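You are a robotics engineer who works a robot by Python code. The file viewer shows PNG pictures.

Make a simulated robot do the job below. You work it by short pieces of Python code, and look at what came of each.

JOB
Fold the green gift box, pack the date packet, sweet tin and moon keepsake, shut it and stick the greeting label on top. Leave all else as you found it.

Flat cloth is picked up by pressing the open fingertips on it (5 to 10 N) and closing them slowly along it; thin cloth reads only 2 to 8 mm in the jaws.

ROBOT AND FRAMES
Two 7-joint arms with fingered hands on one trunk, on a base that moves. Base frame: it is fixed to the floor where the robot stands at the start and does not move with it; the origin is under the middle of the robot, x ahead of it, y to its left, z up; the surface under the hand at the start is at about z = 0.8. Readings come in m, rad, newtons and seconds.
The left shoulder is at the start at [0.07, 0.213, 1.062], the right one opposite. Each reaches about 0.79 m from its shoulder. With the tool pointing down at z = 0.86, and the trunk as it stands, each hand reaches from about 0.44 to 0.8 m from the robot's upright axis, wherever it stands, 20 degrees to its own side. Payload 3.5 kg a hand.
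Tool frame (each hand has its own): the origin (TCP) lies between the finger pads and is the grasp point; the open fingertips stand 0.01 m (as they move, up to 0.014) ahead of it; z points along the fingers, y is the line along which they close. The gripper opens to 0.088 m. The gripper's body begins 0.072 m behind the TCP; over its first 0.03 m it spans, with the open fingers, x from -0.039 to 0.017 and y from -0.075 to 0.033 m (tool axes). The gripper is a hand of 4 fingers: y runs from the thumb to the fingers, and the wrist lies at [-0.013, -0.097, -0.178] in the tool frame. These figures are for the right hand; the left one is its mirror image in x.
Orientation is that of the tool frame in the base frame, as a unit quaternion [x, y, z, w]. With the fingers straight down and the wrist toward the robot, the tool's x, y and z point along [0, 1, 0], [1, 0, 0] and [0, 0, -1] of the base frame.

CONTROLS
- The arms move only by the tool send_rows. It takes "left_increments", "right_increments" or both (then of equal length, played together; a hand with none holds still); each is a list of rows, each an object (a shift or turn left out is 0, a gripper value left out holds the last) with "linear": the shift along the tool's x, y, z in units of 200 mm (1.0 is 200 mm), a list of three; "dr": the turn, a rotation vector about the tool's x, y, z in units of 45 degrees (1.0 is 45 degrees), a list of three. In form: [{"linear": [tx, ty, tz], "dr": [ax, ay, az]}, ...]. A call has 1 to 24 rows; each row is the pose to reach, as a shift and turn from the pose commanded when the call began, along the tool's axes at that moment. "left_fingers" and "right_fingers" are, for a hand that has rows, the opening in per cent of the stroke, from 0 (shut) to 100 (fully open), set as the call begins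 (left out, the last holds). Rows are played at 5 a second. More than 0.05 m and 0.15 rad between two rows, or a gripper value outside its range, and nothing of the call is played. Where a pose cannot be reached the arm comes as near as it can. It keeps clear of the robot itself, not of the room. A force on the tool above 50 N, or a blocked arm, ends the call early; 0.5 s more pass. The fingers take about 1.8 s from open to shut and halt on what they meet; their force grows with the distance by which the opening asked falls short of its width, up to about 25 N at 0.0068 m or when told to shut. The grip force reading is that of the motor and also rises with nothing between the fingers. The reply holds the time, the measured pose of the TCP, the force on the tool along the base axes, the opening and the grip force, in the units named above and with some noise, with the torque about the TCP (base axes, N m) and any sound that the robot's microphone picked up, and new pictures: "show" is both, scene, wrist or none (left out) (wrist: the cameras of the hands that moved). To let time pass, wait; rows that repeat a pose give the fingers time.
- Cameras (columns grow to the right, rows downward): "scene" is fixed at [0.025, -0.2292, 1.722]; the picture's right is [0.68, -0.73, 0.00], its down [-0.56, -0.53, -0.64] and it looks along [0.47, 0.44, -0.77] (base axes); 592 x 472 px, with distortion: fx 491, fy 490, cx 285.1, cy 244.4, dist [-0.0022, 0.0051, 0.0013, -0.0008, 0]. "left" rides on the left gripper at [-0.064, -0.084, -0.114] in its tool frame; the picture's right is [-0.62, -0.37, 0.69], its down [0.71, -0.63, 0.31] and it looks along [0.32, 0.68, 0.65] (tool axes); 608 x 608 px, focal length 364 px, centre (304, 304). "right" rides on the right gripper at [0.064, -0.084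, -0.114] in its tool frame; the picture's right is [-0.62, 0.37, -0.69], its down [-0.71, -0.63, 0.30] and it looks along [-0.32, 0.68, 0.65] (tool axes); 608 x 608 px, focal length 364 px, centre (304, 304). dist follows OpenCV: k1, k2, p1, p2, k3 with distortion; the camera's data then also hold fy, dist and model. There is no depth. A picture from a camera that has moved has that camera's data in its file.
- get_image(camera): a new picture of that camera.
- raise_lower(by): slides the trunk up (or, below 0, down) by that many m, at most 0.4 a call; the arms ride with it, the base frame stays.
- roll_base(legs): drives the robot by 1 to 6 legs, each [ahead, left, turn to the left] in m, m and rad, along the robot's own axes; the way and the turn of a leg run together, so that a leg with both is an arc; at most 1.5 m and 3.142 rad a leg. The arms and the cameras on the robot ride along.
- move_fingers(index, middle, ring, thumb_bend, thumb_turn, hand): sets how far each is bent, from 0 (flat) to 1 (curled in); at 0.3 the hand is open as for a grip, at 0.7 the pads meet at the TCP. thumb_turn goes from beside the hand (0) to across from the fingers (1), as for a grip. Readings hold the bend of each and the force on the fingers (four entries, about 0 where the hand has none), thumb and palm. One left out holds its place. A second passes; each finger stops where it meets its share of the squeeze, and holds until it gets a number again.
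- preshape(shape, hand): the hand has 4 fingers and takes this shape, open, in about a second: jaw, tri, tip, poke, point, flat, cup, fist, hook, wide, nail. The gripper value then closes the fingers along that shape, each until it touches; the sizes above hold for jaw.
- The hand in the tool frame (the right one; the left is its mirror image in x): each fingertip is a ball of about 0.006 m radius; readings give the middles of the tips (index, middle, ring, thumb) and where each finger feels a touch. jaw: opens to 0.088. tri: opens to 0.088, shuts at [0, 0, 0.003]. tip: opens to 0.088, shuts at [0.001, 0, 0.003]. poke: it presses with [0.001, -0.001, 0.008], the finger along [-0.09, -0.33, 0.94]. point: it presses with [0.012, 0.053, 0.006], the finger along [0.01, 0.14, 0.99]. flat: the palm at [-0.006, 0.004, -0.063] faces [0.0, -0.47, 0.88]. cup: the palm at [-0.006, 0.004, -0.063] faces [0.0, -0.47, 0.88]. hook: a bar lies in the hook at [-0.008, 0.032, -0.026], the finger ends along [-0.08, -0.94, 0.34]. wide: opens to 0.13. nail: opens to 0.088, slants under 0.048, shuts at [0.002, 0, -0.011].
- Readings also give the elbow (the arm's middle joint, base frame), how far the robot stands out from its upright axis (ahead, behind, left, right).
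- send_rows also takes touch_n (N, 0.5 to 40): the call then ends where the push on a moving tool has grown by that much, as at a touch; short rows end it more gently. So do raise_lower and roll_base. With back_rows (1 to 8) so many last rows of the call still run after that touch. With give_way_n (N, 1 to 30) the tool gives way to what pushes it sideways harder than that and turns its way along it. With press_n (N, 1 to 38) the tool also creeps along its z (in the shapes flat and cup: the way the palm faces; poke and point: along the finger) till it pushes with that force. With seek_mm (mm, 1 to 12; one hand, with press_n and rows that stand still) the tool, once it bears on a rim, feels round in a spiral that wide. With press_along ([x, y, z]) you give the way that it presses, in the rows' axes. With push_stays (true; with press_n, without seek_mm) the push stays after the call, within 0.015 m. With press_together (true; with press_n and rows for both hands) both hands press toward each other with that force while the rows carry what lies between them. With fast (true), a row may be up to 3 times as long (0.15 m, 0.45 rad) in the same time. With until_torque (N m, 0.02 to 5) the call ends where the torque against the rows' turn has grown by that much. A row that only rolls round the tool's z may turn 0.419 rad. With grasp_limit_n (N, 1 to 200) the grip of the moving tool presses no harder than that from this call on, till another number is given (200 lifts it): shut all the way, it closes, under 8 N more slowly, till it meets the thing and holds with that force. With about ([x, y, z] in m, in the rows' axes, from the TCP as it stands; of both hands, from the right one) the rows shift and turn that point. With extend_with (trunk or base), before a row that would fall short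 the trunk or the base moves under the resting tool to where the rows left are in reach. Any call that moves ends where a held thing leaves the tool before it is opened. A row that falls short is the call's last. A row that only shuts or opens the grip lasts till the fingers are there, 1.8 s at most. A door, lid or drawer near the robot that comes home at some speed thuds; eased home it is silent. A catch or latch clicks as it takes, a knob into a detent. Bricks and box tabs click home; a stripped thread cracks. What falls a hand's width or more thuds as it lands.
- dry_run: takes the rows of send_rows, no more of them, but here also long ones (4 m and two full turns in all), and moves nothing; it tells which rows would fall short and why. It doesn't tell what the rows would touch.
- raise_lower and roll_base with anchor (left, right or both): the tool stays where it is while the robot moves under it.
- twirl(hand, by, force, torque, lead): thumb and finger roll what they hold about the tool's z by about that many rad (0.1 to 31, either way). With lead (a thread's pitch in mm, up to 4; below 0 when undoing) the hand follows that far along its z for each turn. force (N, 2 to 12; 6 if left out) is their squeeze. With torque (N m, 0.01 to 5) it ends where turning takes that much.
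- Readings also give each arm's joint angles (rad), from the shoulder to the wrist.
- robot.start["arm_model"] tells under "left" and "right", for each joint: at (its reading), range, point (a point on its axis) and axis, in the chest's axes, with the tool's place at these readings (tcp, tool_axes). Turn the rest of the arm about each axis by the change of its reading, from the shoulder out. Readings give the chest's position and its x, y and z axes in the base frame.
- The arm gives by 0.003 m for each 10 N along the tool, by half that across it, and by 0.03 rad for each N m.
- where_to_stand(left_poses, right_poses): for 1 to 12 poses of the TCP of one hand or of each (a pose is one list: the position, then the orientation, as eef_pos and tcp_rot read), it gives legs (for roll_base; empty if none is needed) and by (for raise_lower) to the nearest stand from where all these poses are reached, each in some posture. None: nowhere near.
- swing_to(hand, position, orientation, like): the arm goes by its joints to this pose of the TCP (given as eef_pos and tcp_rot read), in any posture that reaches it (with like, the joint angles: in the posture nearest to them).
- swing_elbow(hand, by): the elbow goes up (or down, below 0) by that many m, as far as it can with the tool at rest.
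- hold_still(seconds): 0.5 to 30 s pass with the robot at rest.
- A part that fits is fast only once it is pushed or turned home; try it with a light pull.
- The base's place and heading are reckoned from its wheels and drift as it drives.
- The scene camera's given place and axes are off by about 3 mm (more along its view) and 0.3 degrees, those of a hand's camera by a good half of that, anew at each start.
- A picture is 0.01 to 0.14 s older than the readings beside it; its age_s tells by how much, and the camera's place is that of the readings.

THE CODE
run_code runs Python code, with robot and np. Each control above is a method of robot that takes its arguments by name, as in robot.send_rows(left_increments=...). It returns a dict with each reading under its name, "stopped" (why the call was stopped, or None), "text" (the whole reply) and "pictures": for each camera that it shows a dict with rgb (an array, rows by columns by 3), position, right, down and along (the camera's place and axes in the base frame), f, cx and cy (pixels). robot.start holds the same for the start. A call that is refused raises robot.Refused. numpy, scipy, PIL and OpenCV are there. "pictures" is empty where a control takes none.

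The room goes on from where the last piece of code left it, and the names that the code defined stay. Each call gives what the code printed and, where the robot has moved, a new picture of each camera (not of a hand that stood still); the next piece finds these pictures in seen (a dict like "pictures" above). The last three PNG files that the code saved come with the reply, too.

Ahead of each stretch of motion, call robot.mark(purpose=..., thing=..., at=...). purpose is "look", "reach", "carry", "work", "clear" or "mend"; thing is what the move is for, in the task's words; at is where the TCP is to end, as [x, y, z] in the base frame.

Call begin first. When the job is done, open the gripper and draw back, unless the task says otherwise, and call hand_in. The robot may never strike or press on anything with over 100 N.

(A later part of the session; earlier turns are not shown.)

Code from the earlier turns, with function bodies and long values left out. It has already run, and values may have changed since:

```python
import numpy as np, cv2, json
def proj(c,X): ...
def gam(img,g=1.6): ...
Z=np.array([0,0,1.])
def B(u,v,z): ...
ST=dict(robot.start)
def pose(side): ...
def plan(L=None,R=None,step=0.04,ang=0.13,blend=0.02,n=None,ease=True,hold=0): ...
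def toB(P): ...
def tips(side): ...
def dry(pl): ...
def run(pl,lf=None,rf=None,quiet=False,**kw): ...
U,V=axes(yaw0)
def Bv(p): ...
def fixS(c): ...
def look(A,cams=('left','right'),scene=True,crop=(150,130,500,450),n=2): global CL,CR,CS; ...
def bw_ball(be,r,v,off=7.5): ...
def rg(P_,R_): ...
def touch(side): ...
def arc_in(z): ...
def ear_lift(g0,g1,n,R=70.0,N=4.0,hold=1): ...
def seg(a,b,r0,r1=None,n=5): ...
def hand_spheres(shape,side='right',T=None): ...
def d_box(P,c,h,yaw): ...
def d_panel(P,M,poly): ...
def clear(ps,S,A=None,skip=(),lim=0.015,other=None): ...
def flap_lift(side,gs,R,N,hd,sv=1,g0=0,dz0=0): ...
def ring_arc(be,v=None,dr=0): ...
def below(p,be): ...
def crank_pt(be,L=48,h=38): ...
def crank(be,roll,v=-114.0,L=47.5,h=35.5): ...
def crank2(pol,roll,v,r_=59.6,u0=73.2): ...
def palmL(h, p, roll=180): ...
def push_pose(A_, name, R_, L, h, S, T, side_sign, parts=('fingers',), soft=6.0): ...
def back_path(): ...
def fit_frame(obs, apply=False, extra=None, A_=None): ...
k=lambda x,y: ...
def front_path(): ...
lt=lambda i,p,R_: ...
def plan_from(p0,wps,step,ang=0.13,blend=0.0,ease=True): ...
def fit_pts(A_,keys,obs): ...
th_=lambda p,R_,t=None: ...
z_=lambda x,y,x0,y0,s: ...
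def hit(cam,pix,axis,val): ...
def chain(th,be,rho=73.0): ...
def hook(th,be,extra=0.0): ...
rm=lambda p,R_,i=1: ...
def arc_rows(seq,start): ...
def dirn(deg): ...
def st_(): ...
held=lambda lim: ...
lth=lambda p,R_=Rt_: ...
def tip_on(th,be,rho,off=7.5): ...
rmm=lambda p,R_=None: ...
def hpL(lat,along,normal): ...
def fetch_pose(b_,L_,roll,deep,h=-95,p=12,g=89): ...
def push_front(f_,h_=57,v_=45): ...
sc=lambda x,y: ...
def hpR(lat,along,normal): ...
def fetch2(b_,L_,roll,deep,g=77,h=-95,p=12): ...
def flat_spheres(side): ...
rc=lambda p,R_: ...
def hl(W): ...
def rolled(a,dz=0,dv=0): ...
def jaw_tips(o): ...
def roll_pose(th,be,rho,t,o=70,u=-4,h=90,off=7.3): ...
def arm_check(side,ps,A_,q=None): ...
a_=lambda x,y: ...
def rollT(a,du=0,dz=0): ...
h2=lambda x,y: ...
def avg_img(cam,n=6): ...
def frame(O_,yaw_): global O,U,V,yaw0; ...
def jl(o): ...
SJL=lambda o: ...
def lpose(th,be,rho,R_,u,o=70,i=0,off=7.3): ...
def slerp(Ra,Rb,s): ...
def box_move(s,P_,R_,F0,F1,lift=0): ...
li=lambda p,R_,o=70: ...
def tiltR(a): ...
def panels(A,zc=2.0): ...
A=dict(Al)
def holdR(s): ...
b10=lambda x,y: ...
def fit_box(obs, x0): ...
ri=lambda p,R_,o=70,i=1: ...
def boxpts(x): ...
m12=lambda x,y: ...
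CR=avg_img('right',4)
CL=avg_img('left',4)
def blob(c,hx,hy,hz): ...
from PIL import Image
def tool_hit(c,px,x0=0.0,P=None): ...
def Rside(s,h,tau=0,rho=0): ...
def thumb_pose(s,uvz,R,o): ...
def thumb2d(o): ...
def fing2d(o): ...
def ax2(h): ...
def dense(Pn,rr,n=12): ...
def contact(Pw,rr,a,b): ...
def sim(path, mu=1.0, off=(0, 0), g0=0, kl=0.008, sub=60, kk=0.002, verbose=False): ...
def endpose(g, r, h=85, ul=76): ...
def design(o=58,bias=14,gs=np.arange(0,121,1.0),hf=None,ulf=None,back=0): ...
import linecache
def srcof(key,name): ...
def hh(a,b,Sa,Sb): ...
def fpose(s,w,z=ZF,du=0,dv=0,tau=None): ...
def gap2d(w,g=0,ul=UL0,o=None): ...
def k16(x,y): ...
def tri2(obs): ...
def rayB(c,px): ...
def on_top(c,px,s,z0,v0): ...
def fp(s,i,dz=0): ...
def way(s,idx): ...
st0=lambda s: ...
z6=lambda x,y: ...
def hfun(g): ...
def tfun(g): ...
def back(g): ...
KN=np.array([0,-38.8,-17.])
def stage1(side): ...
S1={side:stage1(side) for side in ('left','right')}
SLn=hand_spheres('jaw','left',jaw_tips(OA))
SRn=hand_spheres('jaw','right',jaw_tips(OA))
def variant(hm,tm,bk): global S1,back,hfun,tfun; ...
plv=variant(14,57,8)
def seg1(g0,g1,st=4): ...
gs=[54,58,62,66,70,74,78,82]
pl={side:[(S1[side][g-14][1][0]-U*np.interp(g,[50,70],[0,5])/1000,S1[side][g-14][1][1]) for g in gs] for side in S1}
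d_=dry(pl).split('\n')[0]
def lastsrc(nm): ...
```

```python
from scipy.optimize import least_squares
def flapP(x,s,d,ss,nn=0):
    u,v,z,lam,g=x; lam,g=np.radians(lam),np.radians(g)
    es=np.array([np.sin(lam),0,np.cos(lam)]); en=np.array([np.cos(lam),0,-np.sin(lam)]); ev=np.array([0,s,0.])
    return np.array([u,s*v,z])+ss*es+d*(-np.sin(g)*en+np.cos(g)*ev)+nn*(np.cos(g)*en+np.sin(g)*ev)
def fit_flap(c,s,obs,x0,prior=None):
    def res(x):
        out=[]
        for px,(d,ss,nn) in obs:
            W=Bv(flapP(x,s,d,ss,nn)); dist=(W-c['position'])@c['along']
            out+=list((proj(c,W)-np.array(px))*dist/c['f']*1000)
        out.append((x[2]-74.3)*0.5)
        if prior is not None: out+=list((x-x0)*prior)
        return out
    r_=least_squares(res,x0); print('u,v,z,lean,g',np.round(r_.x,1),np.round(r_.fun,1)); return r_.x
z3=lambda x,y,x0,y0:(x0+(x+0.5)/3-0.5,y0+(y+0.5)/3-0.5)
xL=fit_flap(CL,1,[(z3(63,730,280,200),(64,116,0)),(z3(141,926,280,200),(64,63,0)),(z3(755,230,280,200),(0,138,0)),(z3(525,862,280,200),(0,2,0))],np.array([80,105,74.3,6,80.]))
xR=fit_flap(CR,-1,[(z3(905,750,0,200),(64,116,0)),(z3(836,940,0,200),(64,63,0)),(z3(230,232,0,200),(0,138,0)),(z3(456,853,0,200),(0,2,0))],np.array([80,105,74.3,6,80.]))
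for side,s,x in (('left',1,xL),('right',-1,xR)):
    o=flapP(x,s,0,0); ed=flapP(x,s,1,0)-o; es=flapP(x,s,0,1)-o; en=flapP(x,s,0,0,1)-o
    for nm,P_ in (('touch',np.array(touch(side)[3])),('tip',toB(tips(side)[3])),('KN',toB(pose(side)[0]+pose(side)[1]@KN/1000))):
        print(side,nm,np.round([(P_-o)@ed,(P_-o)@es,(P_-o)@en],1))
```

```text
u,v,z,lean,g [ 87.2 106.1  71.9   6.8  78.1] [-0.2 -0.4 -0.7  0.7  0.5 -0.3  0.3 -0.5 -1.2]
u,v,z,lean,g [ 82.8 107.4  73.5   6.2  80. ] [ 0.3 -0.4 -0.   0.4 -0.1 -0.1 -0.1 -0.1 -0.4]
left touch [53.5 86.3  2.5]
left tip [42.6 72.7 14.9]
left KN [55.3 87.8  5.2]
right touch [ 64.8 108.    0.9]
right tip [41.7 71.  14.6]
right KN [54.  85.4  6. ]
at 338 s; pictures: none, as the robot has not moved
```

```python
KN=np.array([0,-34.6,-17.]); RK=6.8
def MB(R): return np.array([U,V,Z])@R
def axes_f(x,s,g):
    x=np.r_[x[:4],g]; o=flapP(x,s,0,0); return o,flapP(x,s,1,0)-o,flapP(x,s,0,1)-o,flapP(x,s,0,0,1)-o
def stage2(side,x,gend=124,hend=84,tend=38):
    s=1 if side=='left' else -1; g0=x[4]
    p,R=pose(side); T=toB(p); M=MB(R)
    TIPs=np.array(ST[side+'_fingertips'][3])*1000
    o,ed,es,en=axes_f(x,s,g0); off=(T+M@KN-o)@en-RK-3; print(side,'initial gap',round(off,1))
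    cw=T+M@KN-RK*en; c_t=M.T@(cw-T); loc=[(cw-o)@ed,(cw-o)@es,(cw-o)@en]
    out=[]
    for f in np.linspace(0,1,46)[1:]:
        g=g0+(gend-g0)*f; h=14+(hend-14)*f; tau=57+(tend-57)*f
        R=Rside(s,h,tau); M=MB(R); o,ed,es,en=axes_f(x,s,g)
        T=o+loc[0]*ed+loc[1]*es+loc[2]*en-M@c_t
        gp,c,rr=min([((T+M@c-o)@en-rr-3+0.8,c,rr) for c,rr in ((KN,RK),(TIPs,6.3))],key=lambda q:q[0])
        T=T-gp*en; cw=T+M@c-rr*en; c_t=M.T@(cw-T); loc=[(cw-o)@ed,(cw-o)@es,(cw-o)@en]
        o0,_,_,eb=axes_f(x,s,0)
        fg=[(round((T+M@(np.array(t_)*1000)-o0)@eb-3-6.3,1),round(s*(T+M@(np.array(t_)*1000))[1]-x[1],1)) for t_ in ST[side+'_fingertips'][:3]]
        out.append((g,(Bv(T),R),np.round(loc[:2],1),[tuple(map(float,q)) for q in fg]))
    return out
S2={'left':stage2('left',xL),'right':stage2('right',xR)}
for side in S2:
    for e in S2[side][4::5]: print(side,round(e[0]),np.round(toB(e[1][0]),1),e[2],e[3])
pl={side:[e[1] for e in S2[side][2::3]] for side in S2}
print(len(pl['left']),dry(pl).split('\n')[0])
```

```text
left initial gap -0.4
right initial gap 0.3
left 83 [ 67.7 149.9 151.5] [53.6 88. ] [(-21.4, 68.5), (-31.3, 73.3), (-43.3, 79.5)]
left 88 [ 72.2 141.8 151.9] [37.4 73.8] [(-13.8, 58.0), (-22.7, 64.1), (-33.5, 71.8)]
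left 93 [ 76.2 136.6 151.7] [35.9 73.8] [(-7.0, 49.9), (-14.7, 57.0), (-24.1, 66.1)]
left 98 [ 80.3 131.2 151.5] [34.5 73.7] [(-0.6, 41.2), (-7.0, 49.2), (-14.8, 59.4)]
left 104 [ 84.2 125.6 151.1] [33.1 73.6] [(5.2, 32.1), (0.2, 40.8), (-5.9, 51.8)]
left 109 [ 88.  119.9 150.8] [31.6 73.5] [(10.4, 22.6), (6.8, 31.8), (2.5, 43.4)]
left 114 [ 91.5 114.1 150.4] [30.2 73.4] [(14.8, 13.0), (12.7, 22.4), (10.1, 34.3)]
left 119 [ 94.6 108.5 150. ] [28.8 73.3] [(18.3, 3.3), (17.7, 12.7), (16.8, 24.7)]
left 124 [ 97.4 102.9 149.6] [27.3 73.1] [(20.9, -6.2), (21.7, 2.9), (22.6, 14.7)]
right 85 [  63.1 -149.5  150.2] [52.2 85.6] [(-21.0, 66.8), (-31.1, 71.9), (-42.1, 76.8)]
right 90 [  67.6 -142.3  150.4] [37.  71.9] [(-13.3, 57.2), (-22.3, 63.6), (-32.3, 70.0)]
right 95 [  71.8 -137.2  150.2] [35.6 71.9] [(-6.4, 49.2), (-14.1, 56.7), (-23.0, 64.3)]
right 100 [  75.9 -131.8  150. ] [34.2 71.8] [(0.1, 40.7), (-6.3, 49.0), (-13.8, 57.7)]
right 104 [  79.9 -126.2  149.7] [32.8 71.7] [(6.0, 31.6), (1.1, 40.6), (-5.1, 50.2)]
right 109 [  83.6 -120.5  149.4] [31.4 71.6] [(11.1, 22.3), (7.7, 31.7), (3.1, 41.8)]
right 114 [  87.1 -114.8  149. ] [30.  71.4] [(15.5, 12.7), (13.6, 22.3), (10.6, 32.9)]
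right 119 [  90.1 -109.2  148.7] [28.6 71.3] [(19.0, 3.2), (18.5, 12.6), (17.1, 23.4)]
right 124 [  92.8 -103.6  148.3] [27.2 71.1] [(21.6, -6.3), (22.5, 2.9), (22.5, 13.5)]
15 every row is in reach
at 338 s; pictures: scene
```

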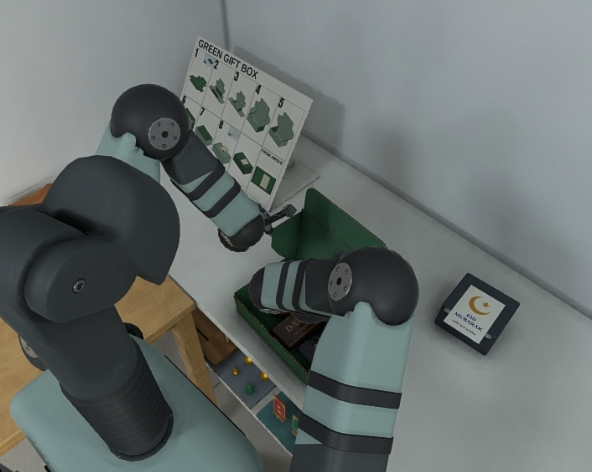

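```python
AL=[dict(A,dl=e[0],dr=e[0],lid=-4) for e in S2['left'][2::3]]
print(clear(pl['left'],SLn,AL,lim=0.012,other=(SRn,pl['right'])),clear(pl['right'],SRn,AL,lim=0.012))
robot.mark(purpose="work", thing="green gift box (dust flaps)", at=[float(x) for x in pl['right'][-1][0]])
r=run(pl)
A.update(dl=124,dr=124,lid=-3)
print(touch('left'),touch('right'))
look(A)
```

```text
{'thumb/dl': (-2, 14)} {'thumb/dr': (1, 14)}
t=341.3 stopped: None
   | left joints allow a turn about the tool's z of: [1.396, -3.84]
   | right joints allow a turn about the tool's z of: [3.84, -4.014]
  left B [ 96.9 102.  149.1] ang [ -0.2   0.4 -51.9] F [0.6, 2.1, 0.5] open 0.0475 ff [0.0, 0.0, 0.0, 0.0, 2.1, 0.1] q [ 2.31  0.8   0.09  1.87 -0.48 -0.1  -0.23]
  right B [  93.9 -104.3  149.9] ang [-10.5   0.3  52.1] F [-1.4, -3.5, -0.6] open 0.0466 ff [0.0, 0.1, 0.0, 0.0, 2.5, 0.1] q [ 2.18  0.38  0.48  2.14 -0.18  0.66  0.19]
[None, None, None, [69.0, 90.8, 146.8]] [None, None, None, [62.9, -91.7, 148.3]]
at 342 s; pictures: scene, right, left, a.png, b.png, c.png
```

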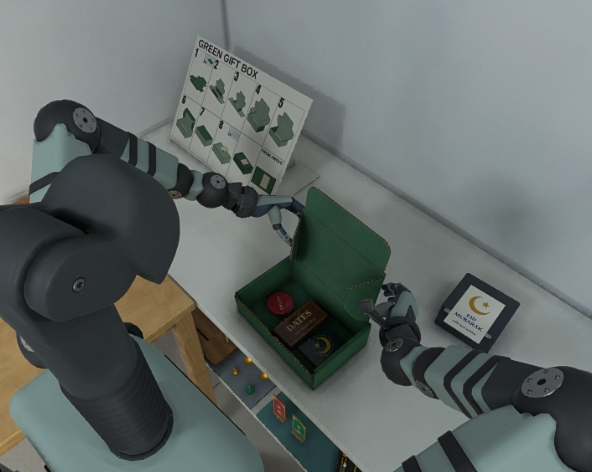

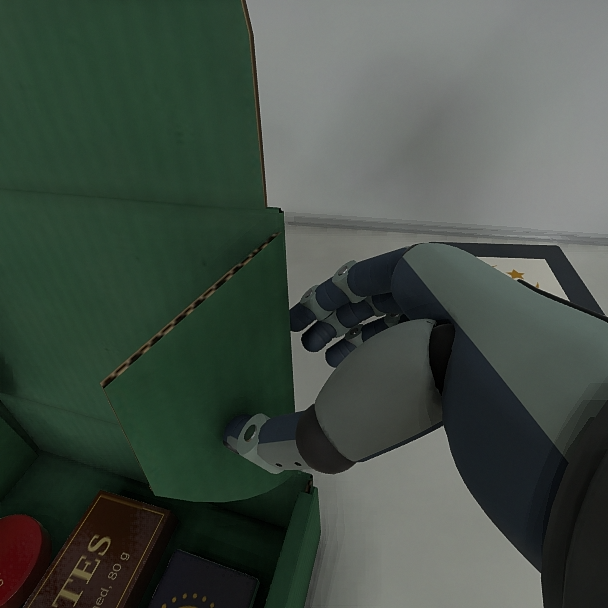

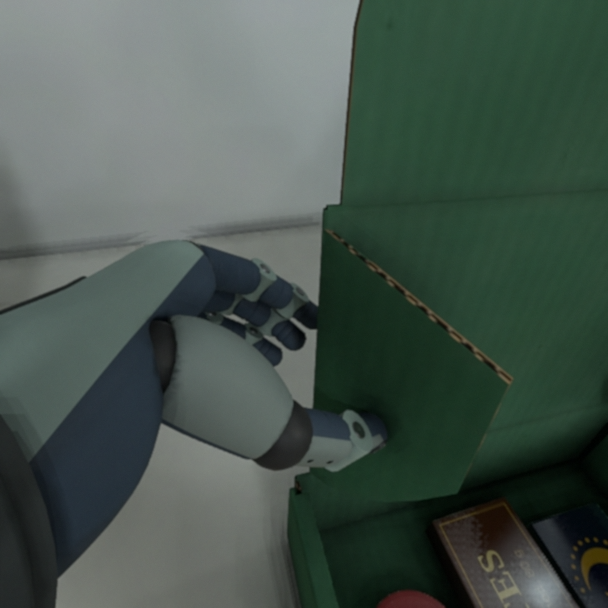

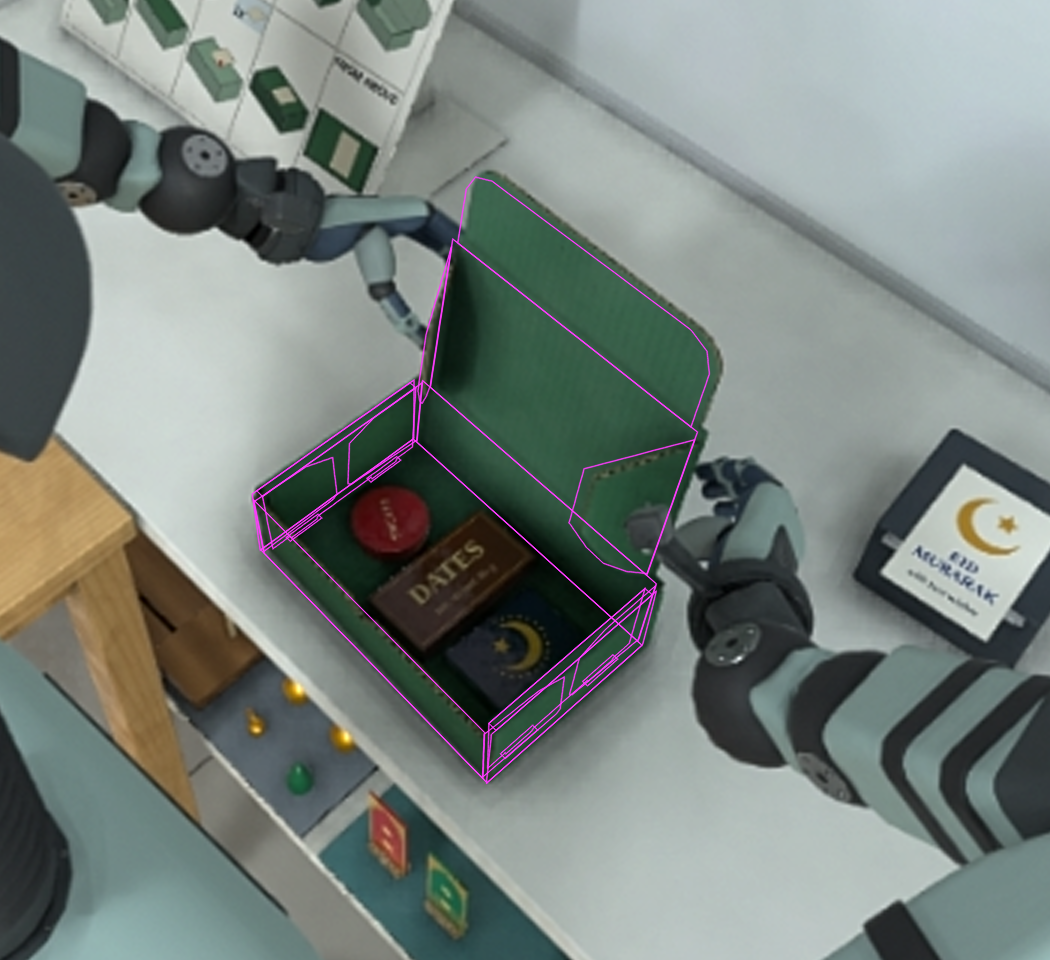

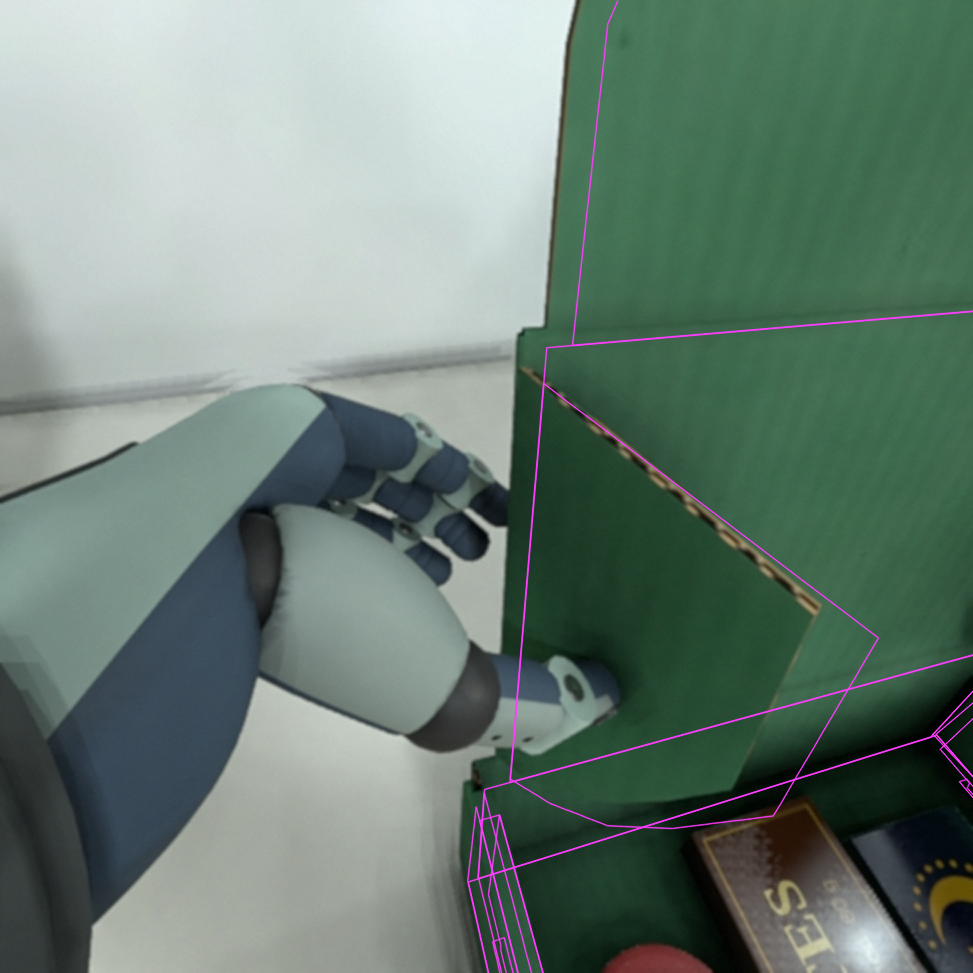

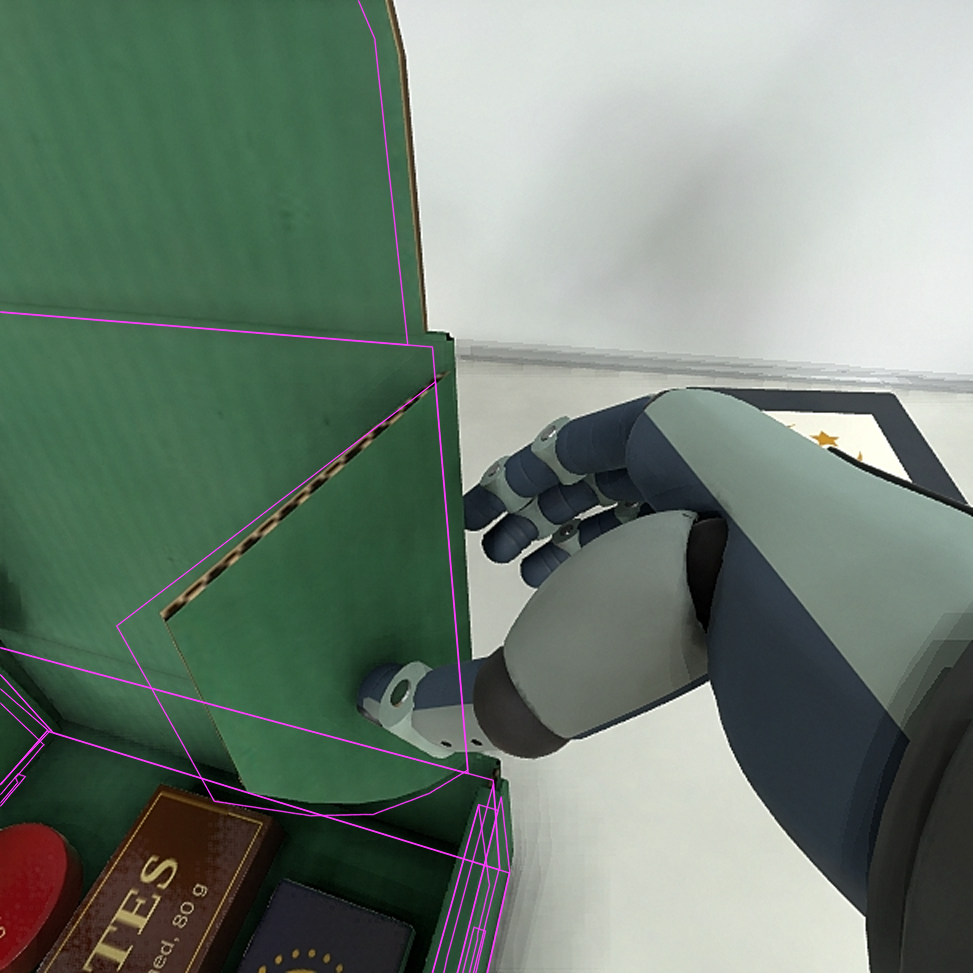

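```python
pr=np.array([0.1,0.1,0,0.3,0])
xL=fit_flap(CL,1,[(k(815,613),(64,116,3)),(k(731,790),(64,63,3)),(k(521,370),(0,138,3))],np.r_[xL[:4],120],pr)
xR=fit_flap(CR,-1,[(k(166,621),(64,116,3)),(k(246,793),(64,63,3)),(k(447,375),(0,138,3))],np.r_[xR[:4],120],pr)
def report(side,x):
    s=1 if side=='left' else -1
    o,ed,es,en=axes_f(x,s,x[4]); o0,ev,_,eb=axes_f(x,s,0)
    T_=[toB(t_) for t_ in tips(side)]
    print(side,'thumb r,s,n',np.round([(T_[3]-o)@ed,(T_[3]-o)@es,(T_[3]-o)@en],1),'fingers (behind,out)',[(round(float((t_-o0)@eb-9.3),1),round(float((t_-o0)@ev),1)) for t_ in T_[:3]])
report('left',xL); report('right',xR)
```

```text
u,v,z,lean,g [ 90.  104.8  73.2   7.1 120.4] [ 0.3  0.  -0.1  0.1 -0.2 -0.3 -0.5  0.3 -0.1  0.   0.1  0. ]
u,v,z,lean,g [ 87.5 103.6  73.1   7.  118.8] [-0.5 -0.1  0.3  0.1  0.2 -0.2 -0.6  0.5 -0.4 -0.   0.2 -0. ]
left thumb r,s,n [31.4 71.1  8.7] fingers (behind,out) [(17.4, -6.1), (18.3, 3.1), (19.4, 14.9)]
right thumb r,s,n [30.9 73.1 11.7] fingers (behind,out) [(16.6, -2.0), (17.8, 7.2), (18.1, 17.8)]
at 342 s; pictures: none, as the robot has not moved
```

```python
def pinch_rows(side,uE,vE,n=8):
    s=1 if side=='left' else -1
    p,R=pose(side); t0=toB(p); out=[]
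    for i in range(1,n+1):
        fu=min(1,i/4); fv=np.interp(i,[0,3,n],[0,0.3,1])
        out.append((B(t0[0]+(uE-t0[0])*fu,t0[1]+(s*vE-t0[1])*fv,149.5),Rside(s,85,37)))
    return out+[out[-1]]*2
pl={'left':pinch_rows('left',90.5,76),'right':pinch_rows('right',87.5,76)}
d_=dry(pl).split('\n')[0]; print(d_)
if 'every' in d_:
    robot.mark(purpose="work", thing="green gift box (dust flaps)", at=[float(x) for x in pl['right'][-1][0]])
    r=run(pl,lf=19,rf=19)
    A.update(dl=155,dr=155,lid=-3)
    print(touch('left'),touch('right'))
    for side in ('left','right'): print(side,np.round(np.array(ST[side+'_fingertips'])*1000,1).tolist())
    look(A)
```

```text
every row is in reach
t=344.1 stopped: None
   | left joints allow a turn about the tool's z of: [1.396, -4.538]
   | right joints allow a turn about the tool's z of: [4.014, -4.014]
  left B [ 91.5  76.6 149.7] ang [  0.4  -0.3 -53. ] F [-0.1, 1.7, -0.5] open 0.0156 ff [0.5, 0.2, 0.1, 0.1, 1.4, 0.1] q [ 2.3   0.78  0.12  1.93 -0.47 -0.04 -0.22]
  right B [ 88.2 -77.6 147.7] ang [-10.6  -0.2  52.9] F [-0.2, -2.3, -0.3] open 0.0129 ff [0.4, 0.1, 0.9, 0.0, 1.5, 0.0] q [ 2.16  0.3   0.54  2.12 -0.14  0.69  0.27]
[[98.3, 72.9, 152.3], None, None, [83.3, 72.2, 147.3]] [[95.8, -73.8, 149.8], None, [92.0, -91.4, 128.8], [80.6, -74.3, 144.9]]
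left [[-4.9, 12.7, 3.4], [10.1, 12.0, 3.0], [22.7, 12.3, 0.0], [1.6, -14.0, 2.1]]
right [[4.8, 11.8, 2.8], [-9.4, 10.9, 2.4], [-23.0, 9.7, 0.3], [-0.8, -12.2, 1.8]]
at 344 s; pictures: scene, right, left, a.png, b.png, c.png
```

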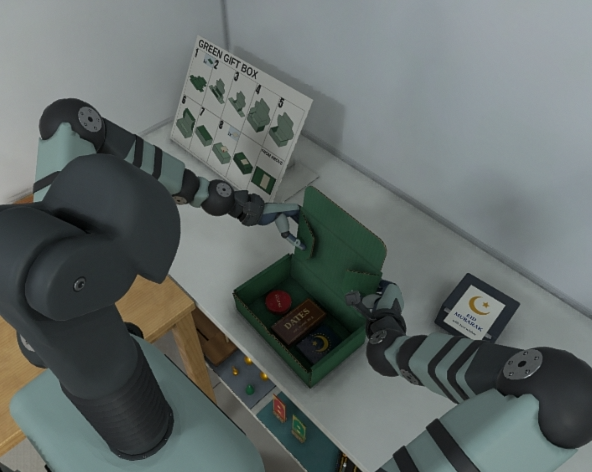

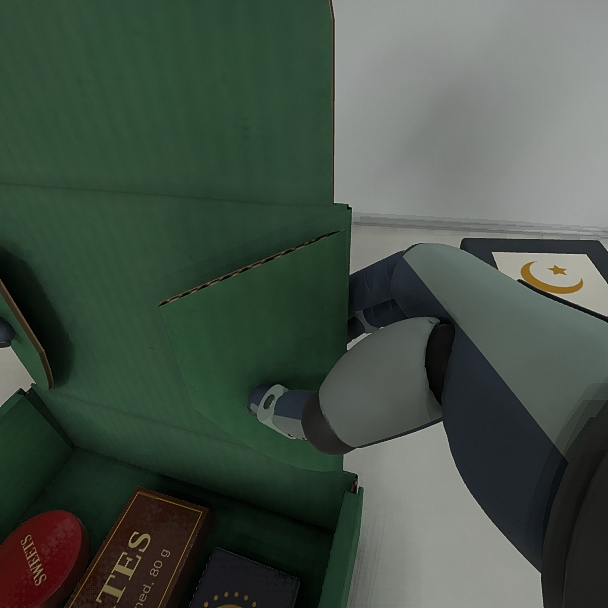

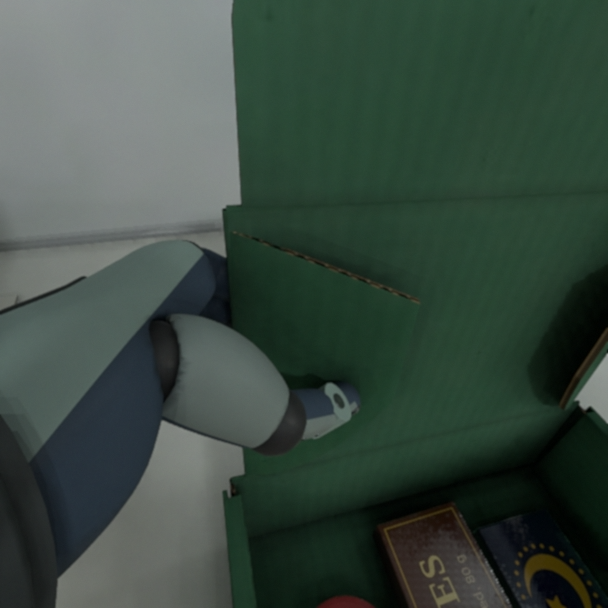

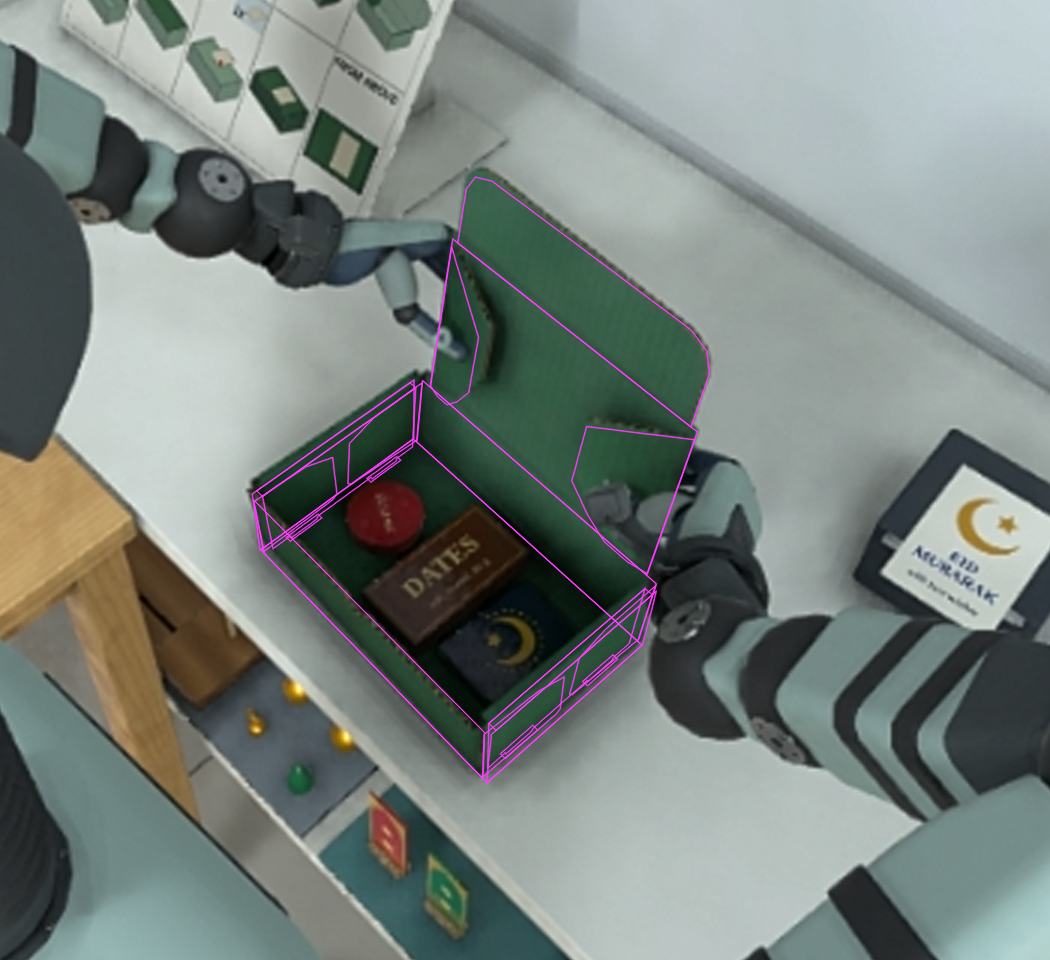

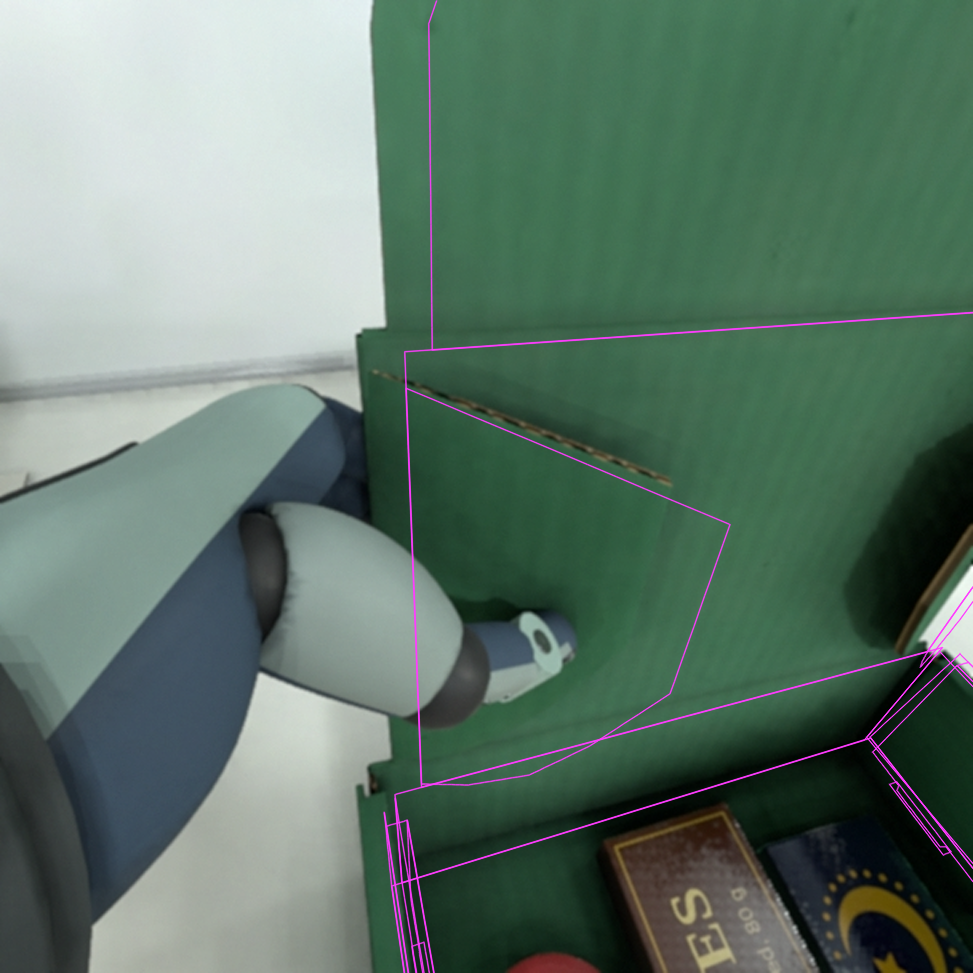

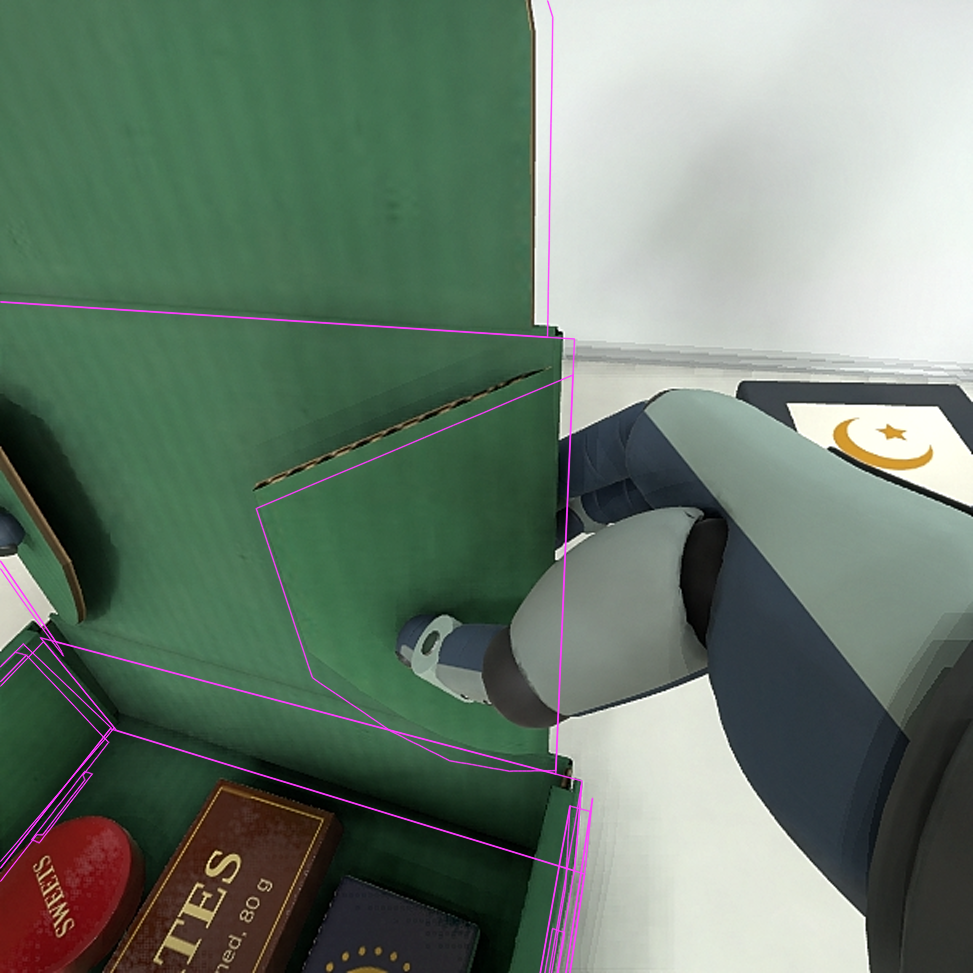

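```python
pl=plan(L=[(B(95,100,150),Rside(1,85,37)),(B(97,150,153),Rside(1,80,40))],R=[(B(92,-96,150),Rside(-1,85,37)),(B(93,-146,155),Rside(-1,80,40))],step=0.012,blend=0.01)
d_=dry(pl).split('\n')[0]; print(len(pl['left']),d_)
if 'every' in d_:
    robot.mark(purpose="clear", thing="green gift box (dust flaps)", at=[float(x) for x in pl['right'][-1][0]])
    r=run(pl,lf=52,rf=52)
    A.update(dl=90,dr=90,lid=-3)
    look(A)
```

```text
8 every row is in reach
t=346.7 stopped: None
   | left joints allow a turn about the tool's z of: [1.222, -2.967]
   | right joints allow a turn about the tool's z of: [3.84, -4.014]
  left B [ 95.6 149.5 153.3] ang [  5.   -0.1 -50.2] F [-0.2, 0.6, -0.3] open 0.046 ff [0.0, 0.0, 0.1, 0.0, 0.1, 0.0] q [ 2.4   0.86 -0.01  1.85 -0.44 -0.14 -0.22]
  right B [  92.7 -144.3  155.3] ang [-14.8   0.1  50.2] F [0.0, 0.3, 0.5] open 0.0461 ff [0.1, 0.0, 0.0, 0.0, 0.0, 0.0] q [ 2.27  0.45  0.41  2.22 -0.14  0.67  0.21]
at 347 s; pictures: scene, right, left, a.png, b.png, c.png
```

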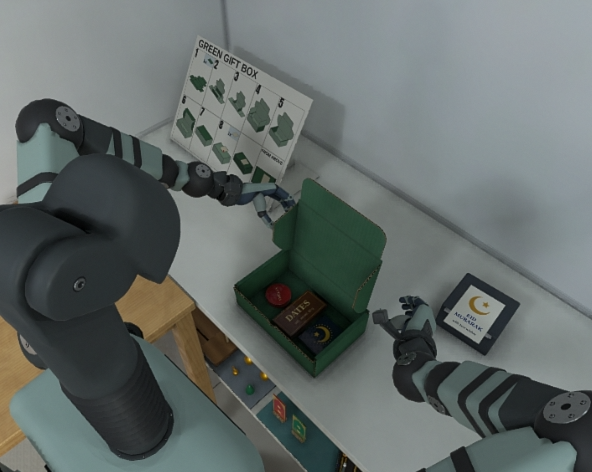

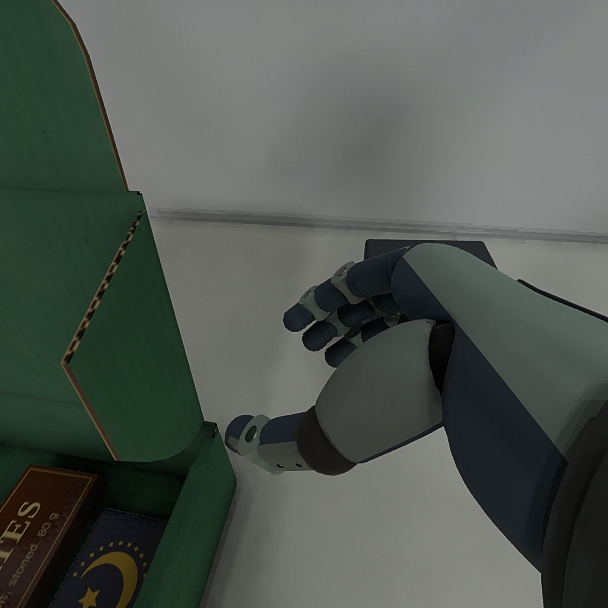

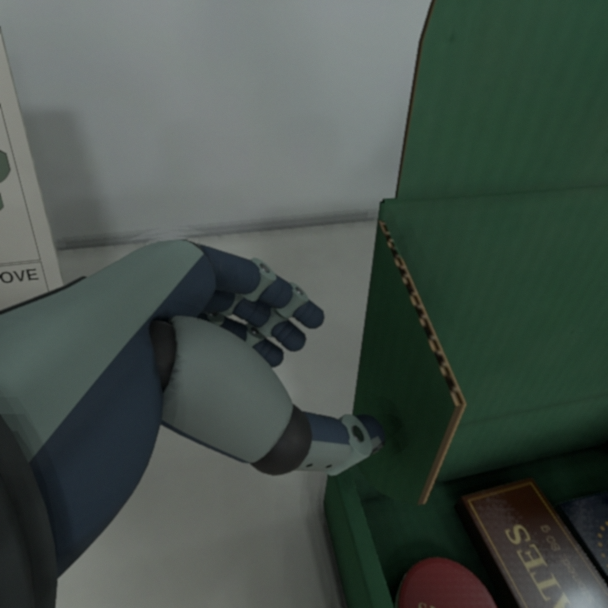

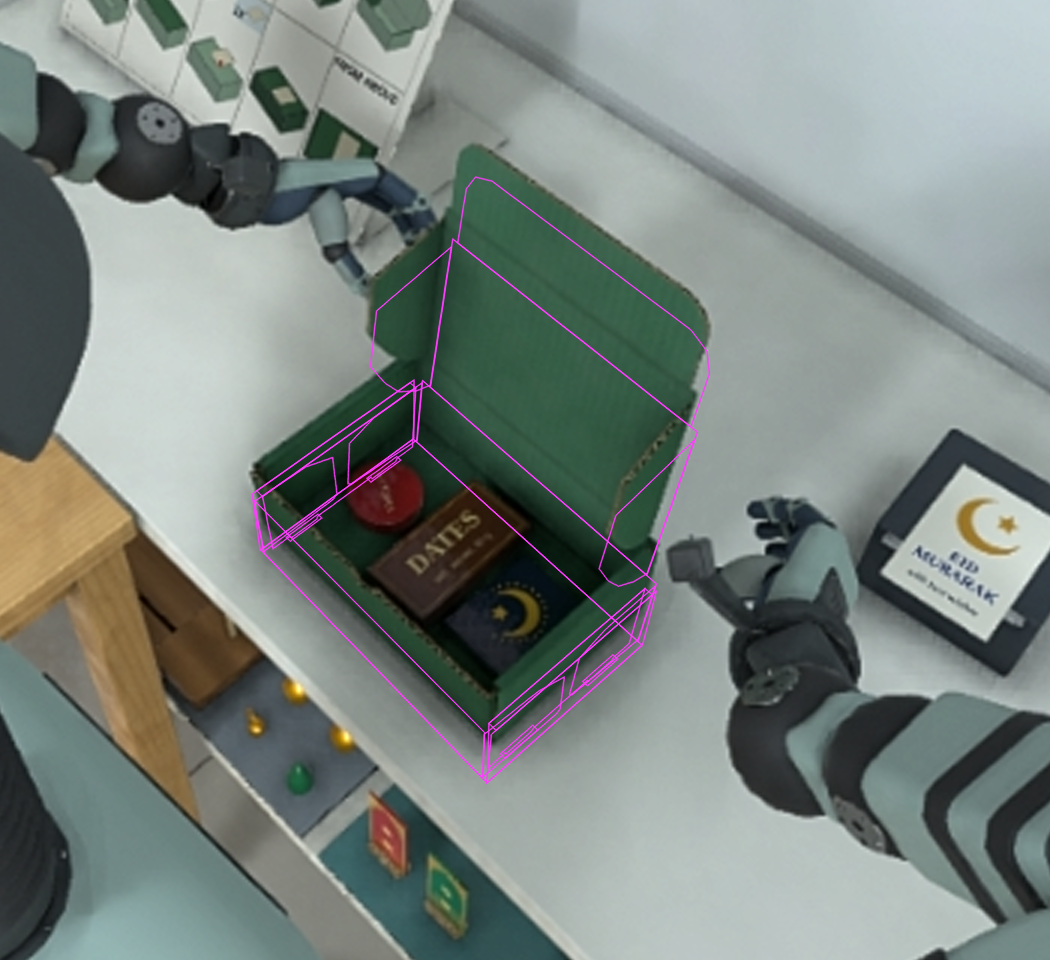

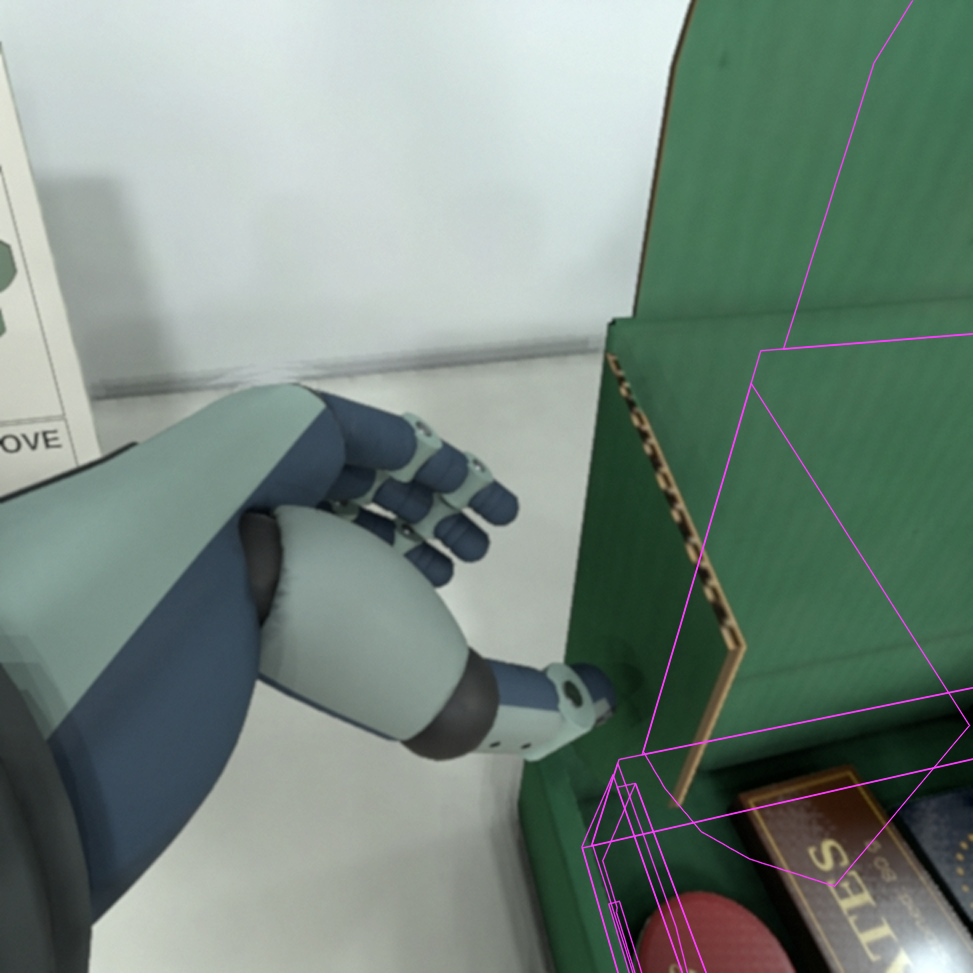

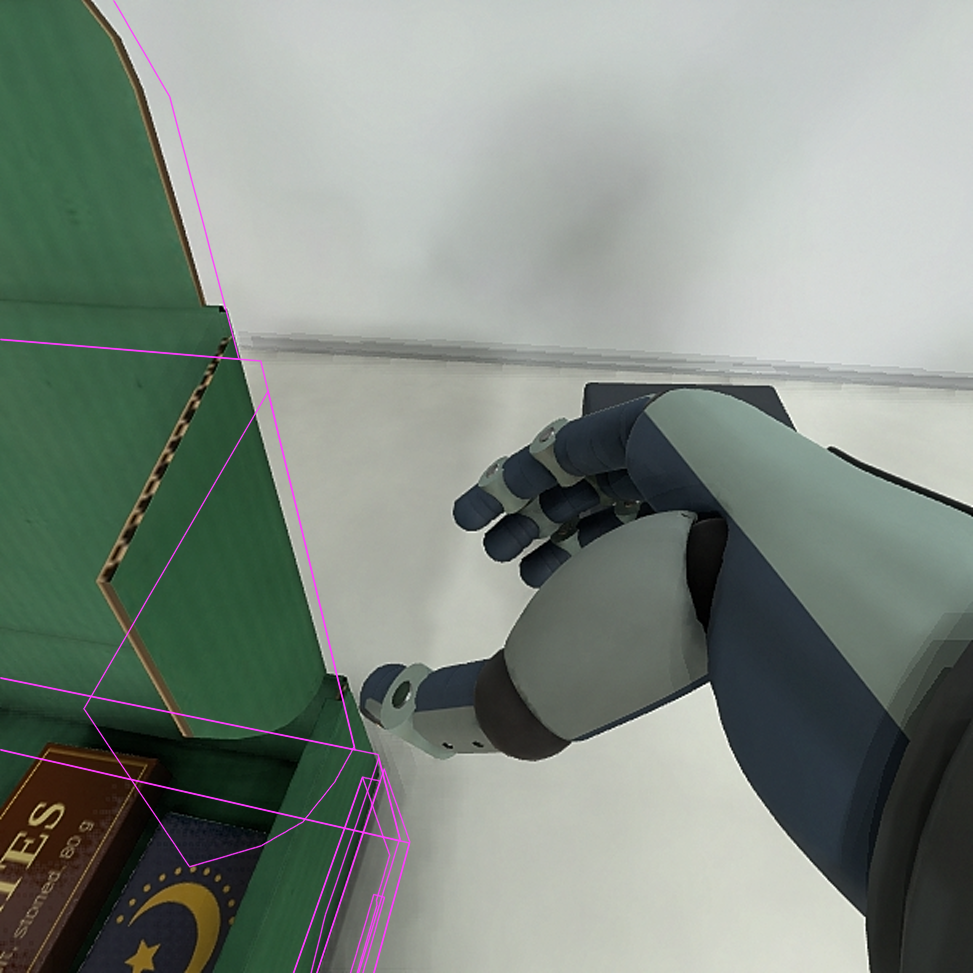

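```python
CS=fixS(avg_img('scene',8)); CL=avg_img('left',4); CR=avg_img('right',4)
Image.fromarray(gam(CS['rgb'],1.7)).crop((220,170,400,390)).resize((1080,1320),Image.BICUBIC).save('a.png')
Image.fromarray(gam(CL['rgb'],2.2)).crop((304,170,608,608)).resize((912,1314),Image.BICUBIC).save('b.png')
Image.fromarray(gam(CR['rgb'],2.2)).crop((0,170,304,608)).resize((912,1314),Image.BICUBIC).save('c.png')
print(lastsrc('fit_frame')); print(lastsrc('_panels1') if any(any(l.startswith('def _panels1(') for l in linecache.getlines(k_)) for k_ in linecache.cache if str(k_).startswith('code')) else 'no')
keys=[k_ for k_ in linecache.cache if str(k_).startswith('code') and any(l.startswith('def panels(') for l in linecache.getlines(k_))]
print(keys)
for k_ in keys[:-1]: print(srcof(k_,'panels'))
```

```text
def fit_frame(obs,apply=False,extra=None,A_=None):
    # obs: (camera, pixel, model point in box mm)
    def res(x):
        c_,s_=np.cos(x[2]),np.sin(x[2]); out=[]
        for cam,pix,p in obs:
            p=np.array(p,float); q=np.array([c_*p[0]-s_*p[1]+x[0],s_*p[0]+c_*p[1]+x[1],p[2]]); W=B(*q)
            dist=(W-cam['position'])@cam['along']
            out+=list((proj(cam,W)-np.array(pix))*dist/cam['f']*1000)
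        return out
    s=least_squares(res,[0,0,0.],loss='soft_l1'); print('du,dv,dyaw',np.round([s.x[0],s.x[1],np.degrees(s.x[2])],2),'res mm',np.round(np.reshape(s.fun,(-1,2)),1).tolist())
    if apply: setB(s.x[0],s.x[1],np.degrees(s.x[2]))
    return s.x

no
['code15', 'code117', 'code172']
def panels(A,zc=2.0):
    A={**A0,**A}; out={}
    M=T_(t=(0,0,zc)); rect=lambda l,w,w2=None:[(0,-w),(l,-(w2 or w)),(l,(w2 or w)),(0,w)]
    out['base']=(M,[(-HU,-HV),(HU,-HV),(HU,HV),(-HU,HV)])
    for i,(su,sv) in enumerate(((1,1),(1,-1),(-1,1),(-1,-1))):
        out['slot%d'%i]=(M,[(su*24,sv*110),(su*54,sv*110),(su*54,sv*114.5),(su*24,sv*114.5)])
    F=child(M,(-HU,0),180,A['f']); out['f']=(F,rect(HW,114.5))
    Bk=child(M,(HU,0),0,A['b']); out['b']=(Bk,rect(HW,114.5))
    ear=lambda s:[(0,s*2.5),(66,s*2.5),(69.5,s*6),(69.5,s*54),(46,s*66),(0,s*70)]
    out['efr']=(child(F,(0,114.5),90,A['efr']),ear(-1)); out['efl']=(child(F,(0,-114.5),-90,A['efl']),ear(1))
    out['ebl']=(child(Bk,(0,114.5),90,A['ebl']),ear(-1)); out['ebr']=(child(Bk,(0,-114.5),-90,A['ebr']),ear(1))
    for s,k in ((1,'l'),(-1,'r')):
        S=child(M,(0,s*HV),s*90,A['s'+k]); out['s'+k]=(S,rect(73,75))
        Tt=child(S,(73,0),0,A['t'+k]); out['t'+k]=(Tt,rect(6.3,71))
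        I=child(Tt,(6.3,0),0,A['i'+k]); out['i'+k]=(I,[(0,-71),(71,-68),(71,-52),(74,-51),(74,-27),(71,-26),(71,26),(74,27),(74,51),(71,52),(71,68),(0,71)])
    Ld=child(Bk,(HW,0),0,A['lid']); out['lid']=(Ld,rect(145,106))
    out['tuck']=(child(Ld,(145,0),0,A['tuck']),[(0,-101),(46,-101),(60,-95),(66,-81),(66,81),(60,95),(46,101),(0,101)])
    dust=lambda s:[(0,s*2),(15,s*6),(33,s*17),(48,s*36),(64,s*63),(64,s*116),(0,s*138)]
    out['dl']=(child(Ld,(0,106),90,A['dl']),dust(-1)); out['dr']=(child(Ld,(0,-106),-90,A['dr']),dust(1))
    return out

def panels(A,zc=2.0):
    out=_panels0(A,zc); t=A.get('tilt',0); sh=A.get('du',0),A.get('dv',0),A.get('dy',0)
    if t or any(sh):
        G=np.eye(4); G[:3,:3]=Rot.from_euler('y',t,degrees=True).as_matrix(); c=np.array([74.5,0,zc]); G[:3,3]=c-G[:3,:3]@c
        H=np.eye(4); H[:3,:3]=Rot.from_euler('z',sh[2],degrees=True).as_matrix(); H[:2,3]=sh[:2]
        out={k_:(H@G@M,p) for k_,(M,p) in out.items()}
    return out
at 347 s; pictures: a.png, b.png, c.png
```

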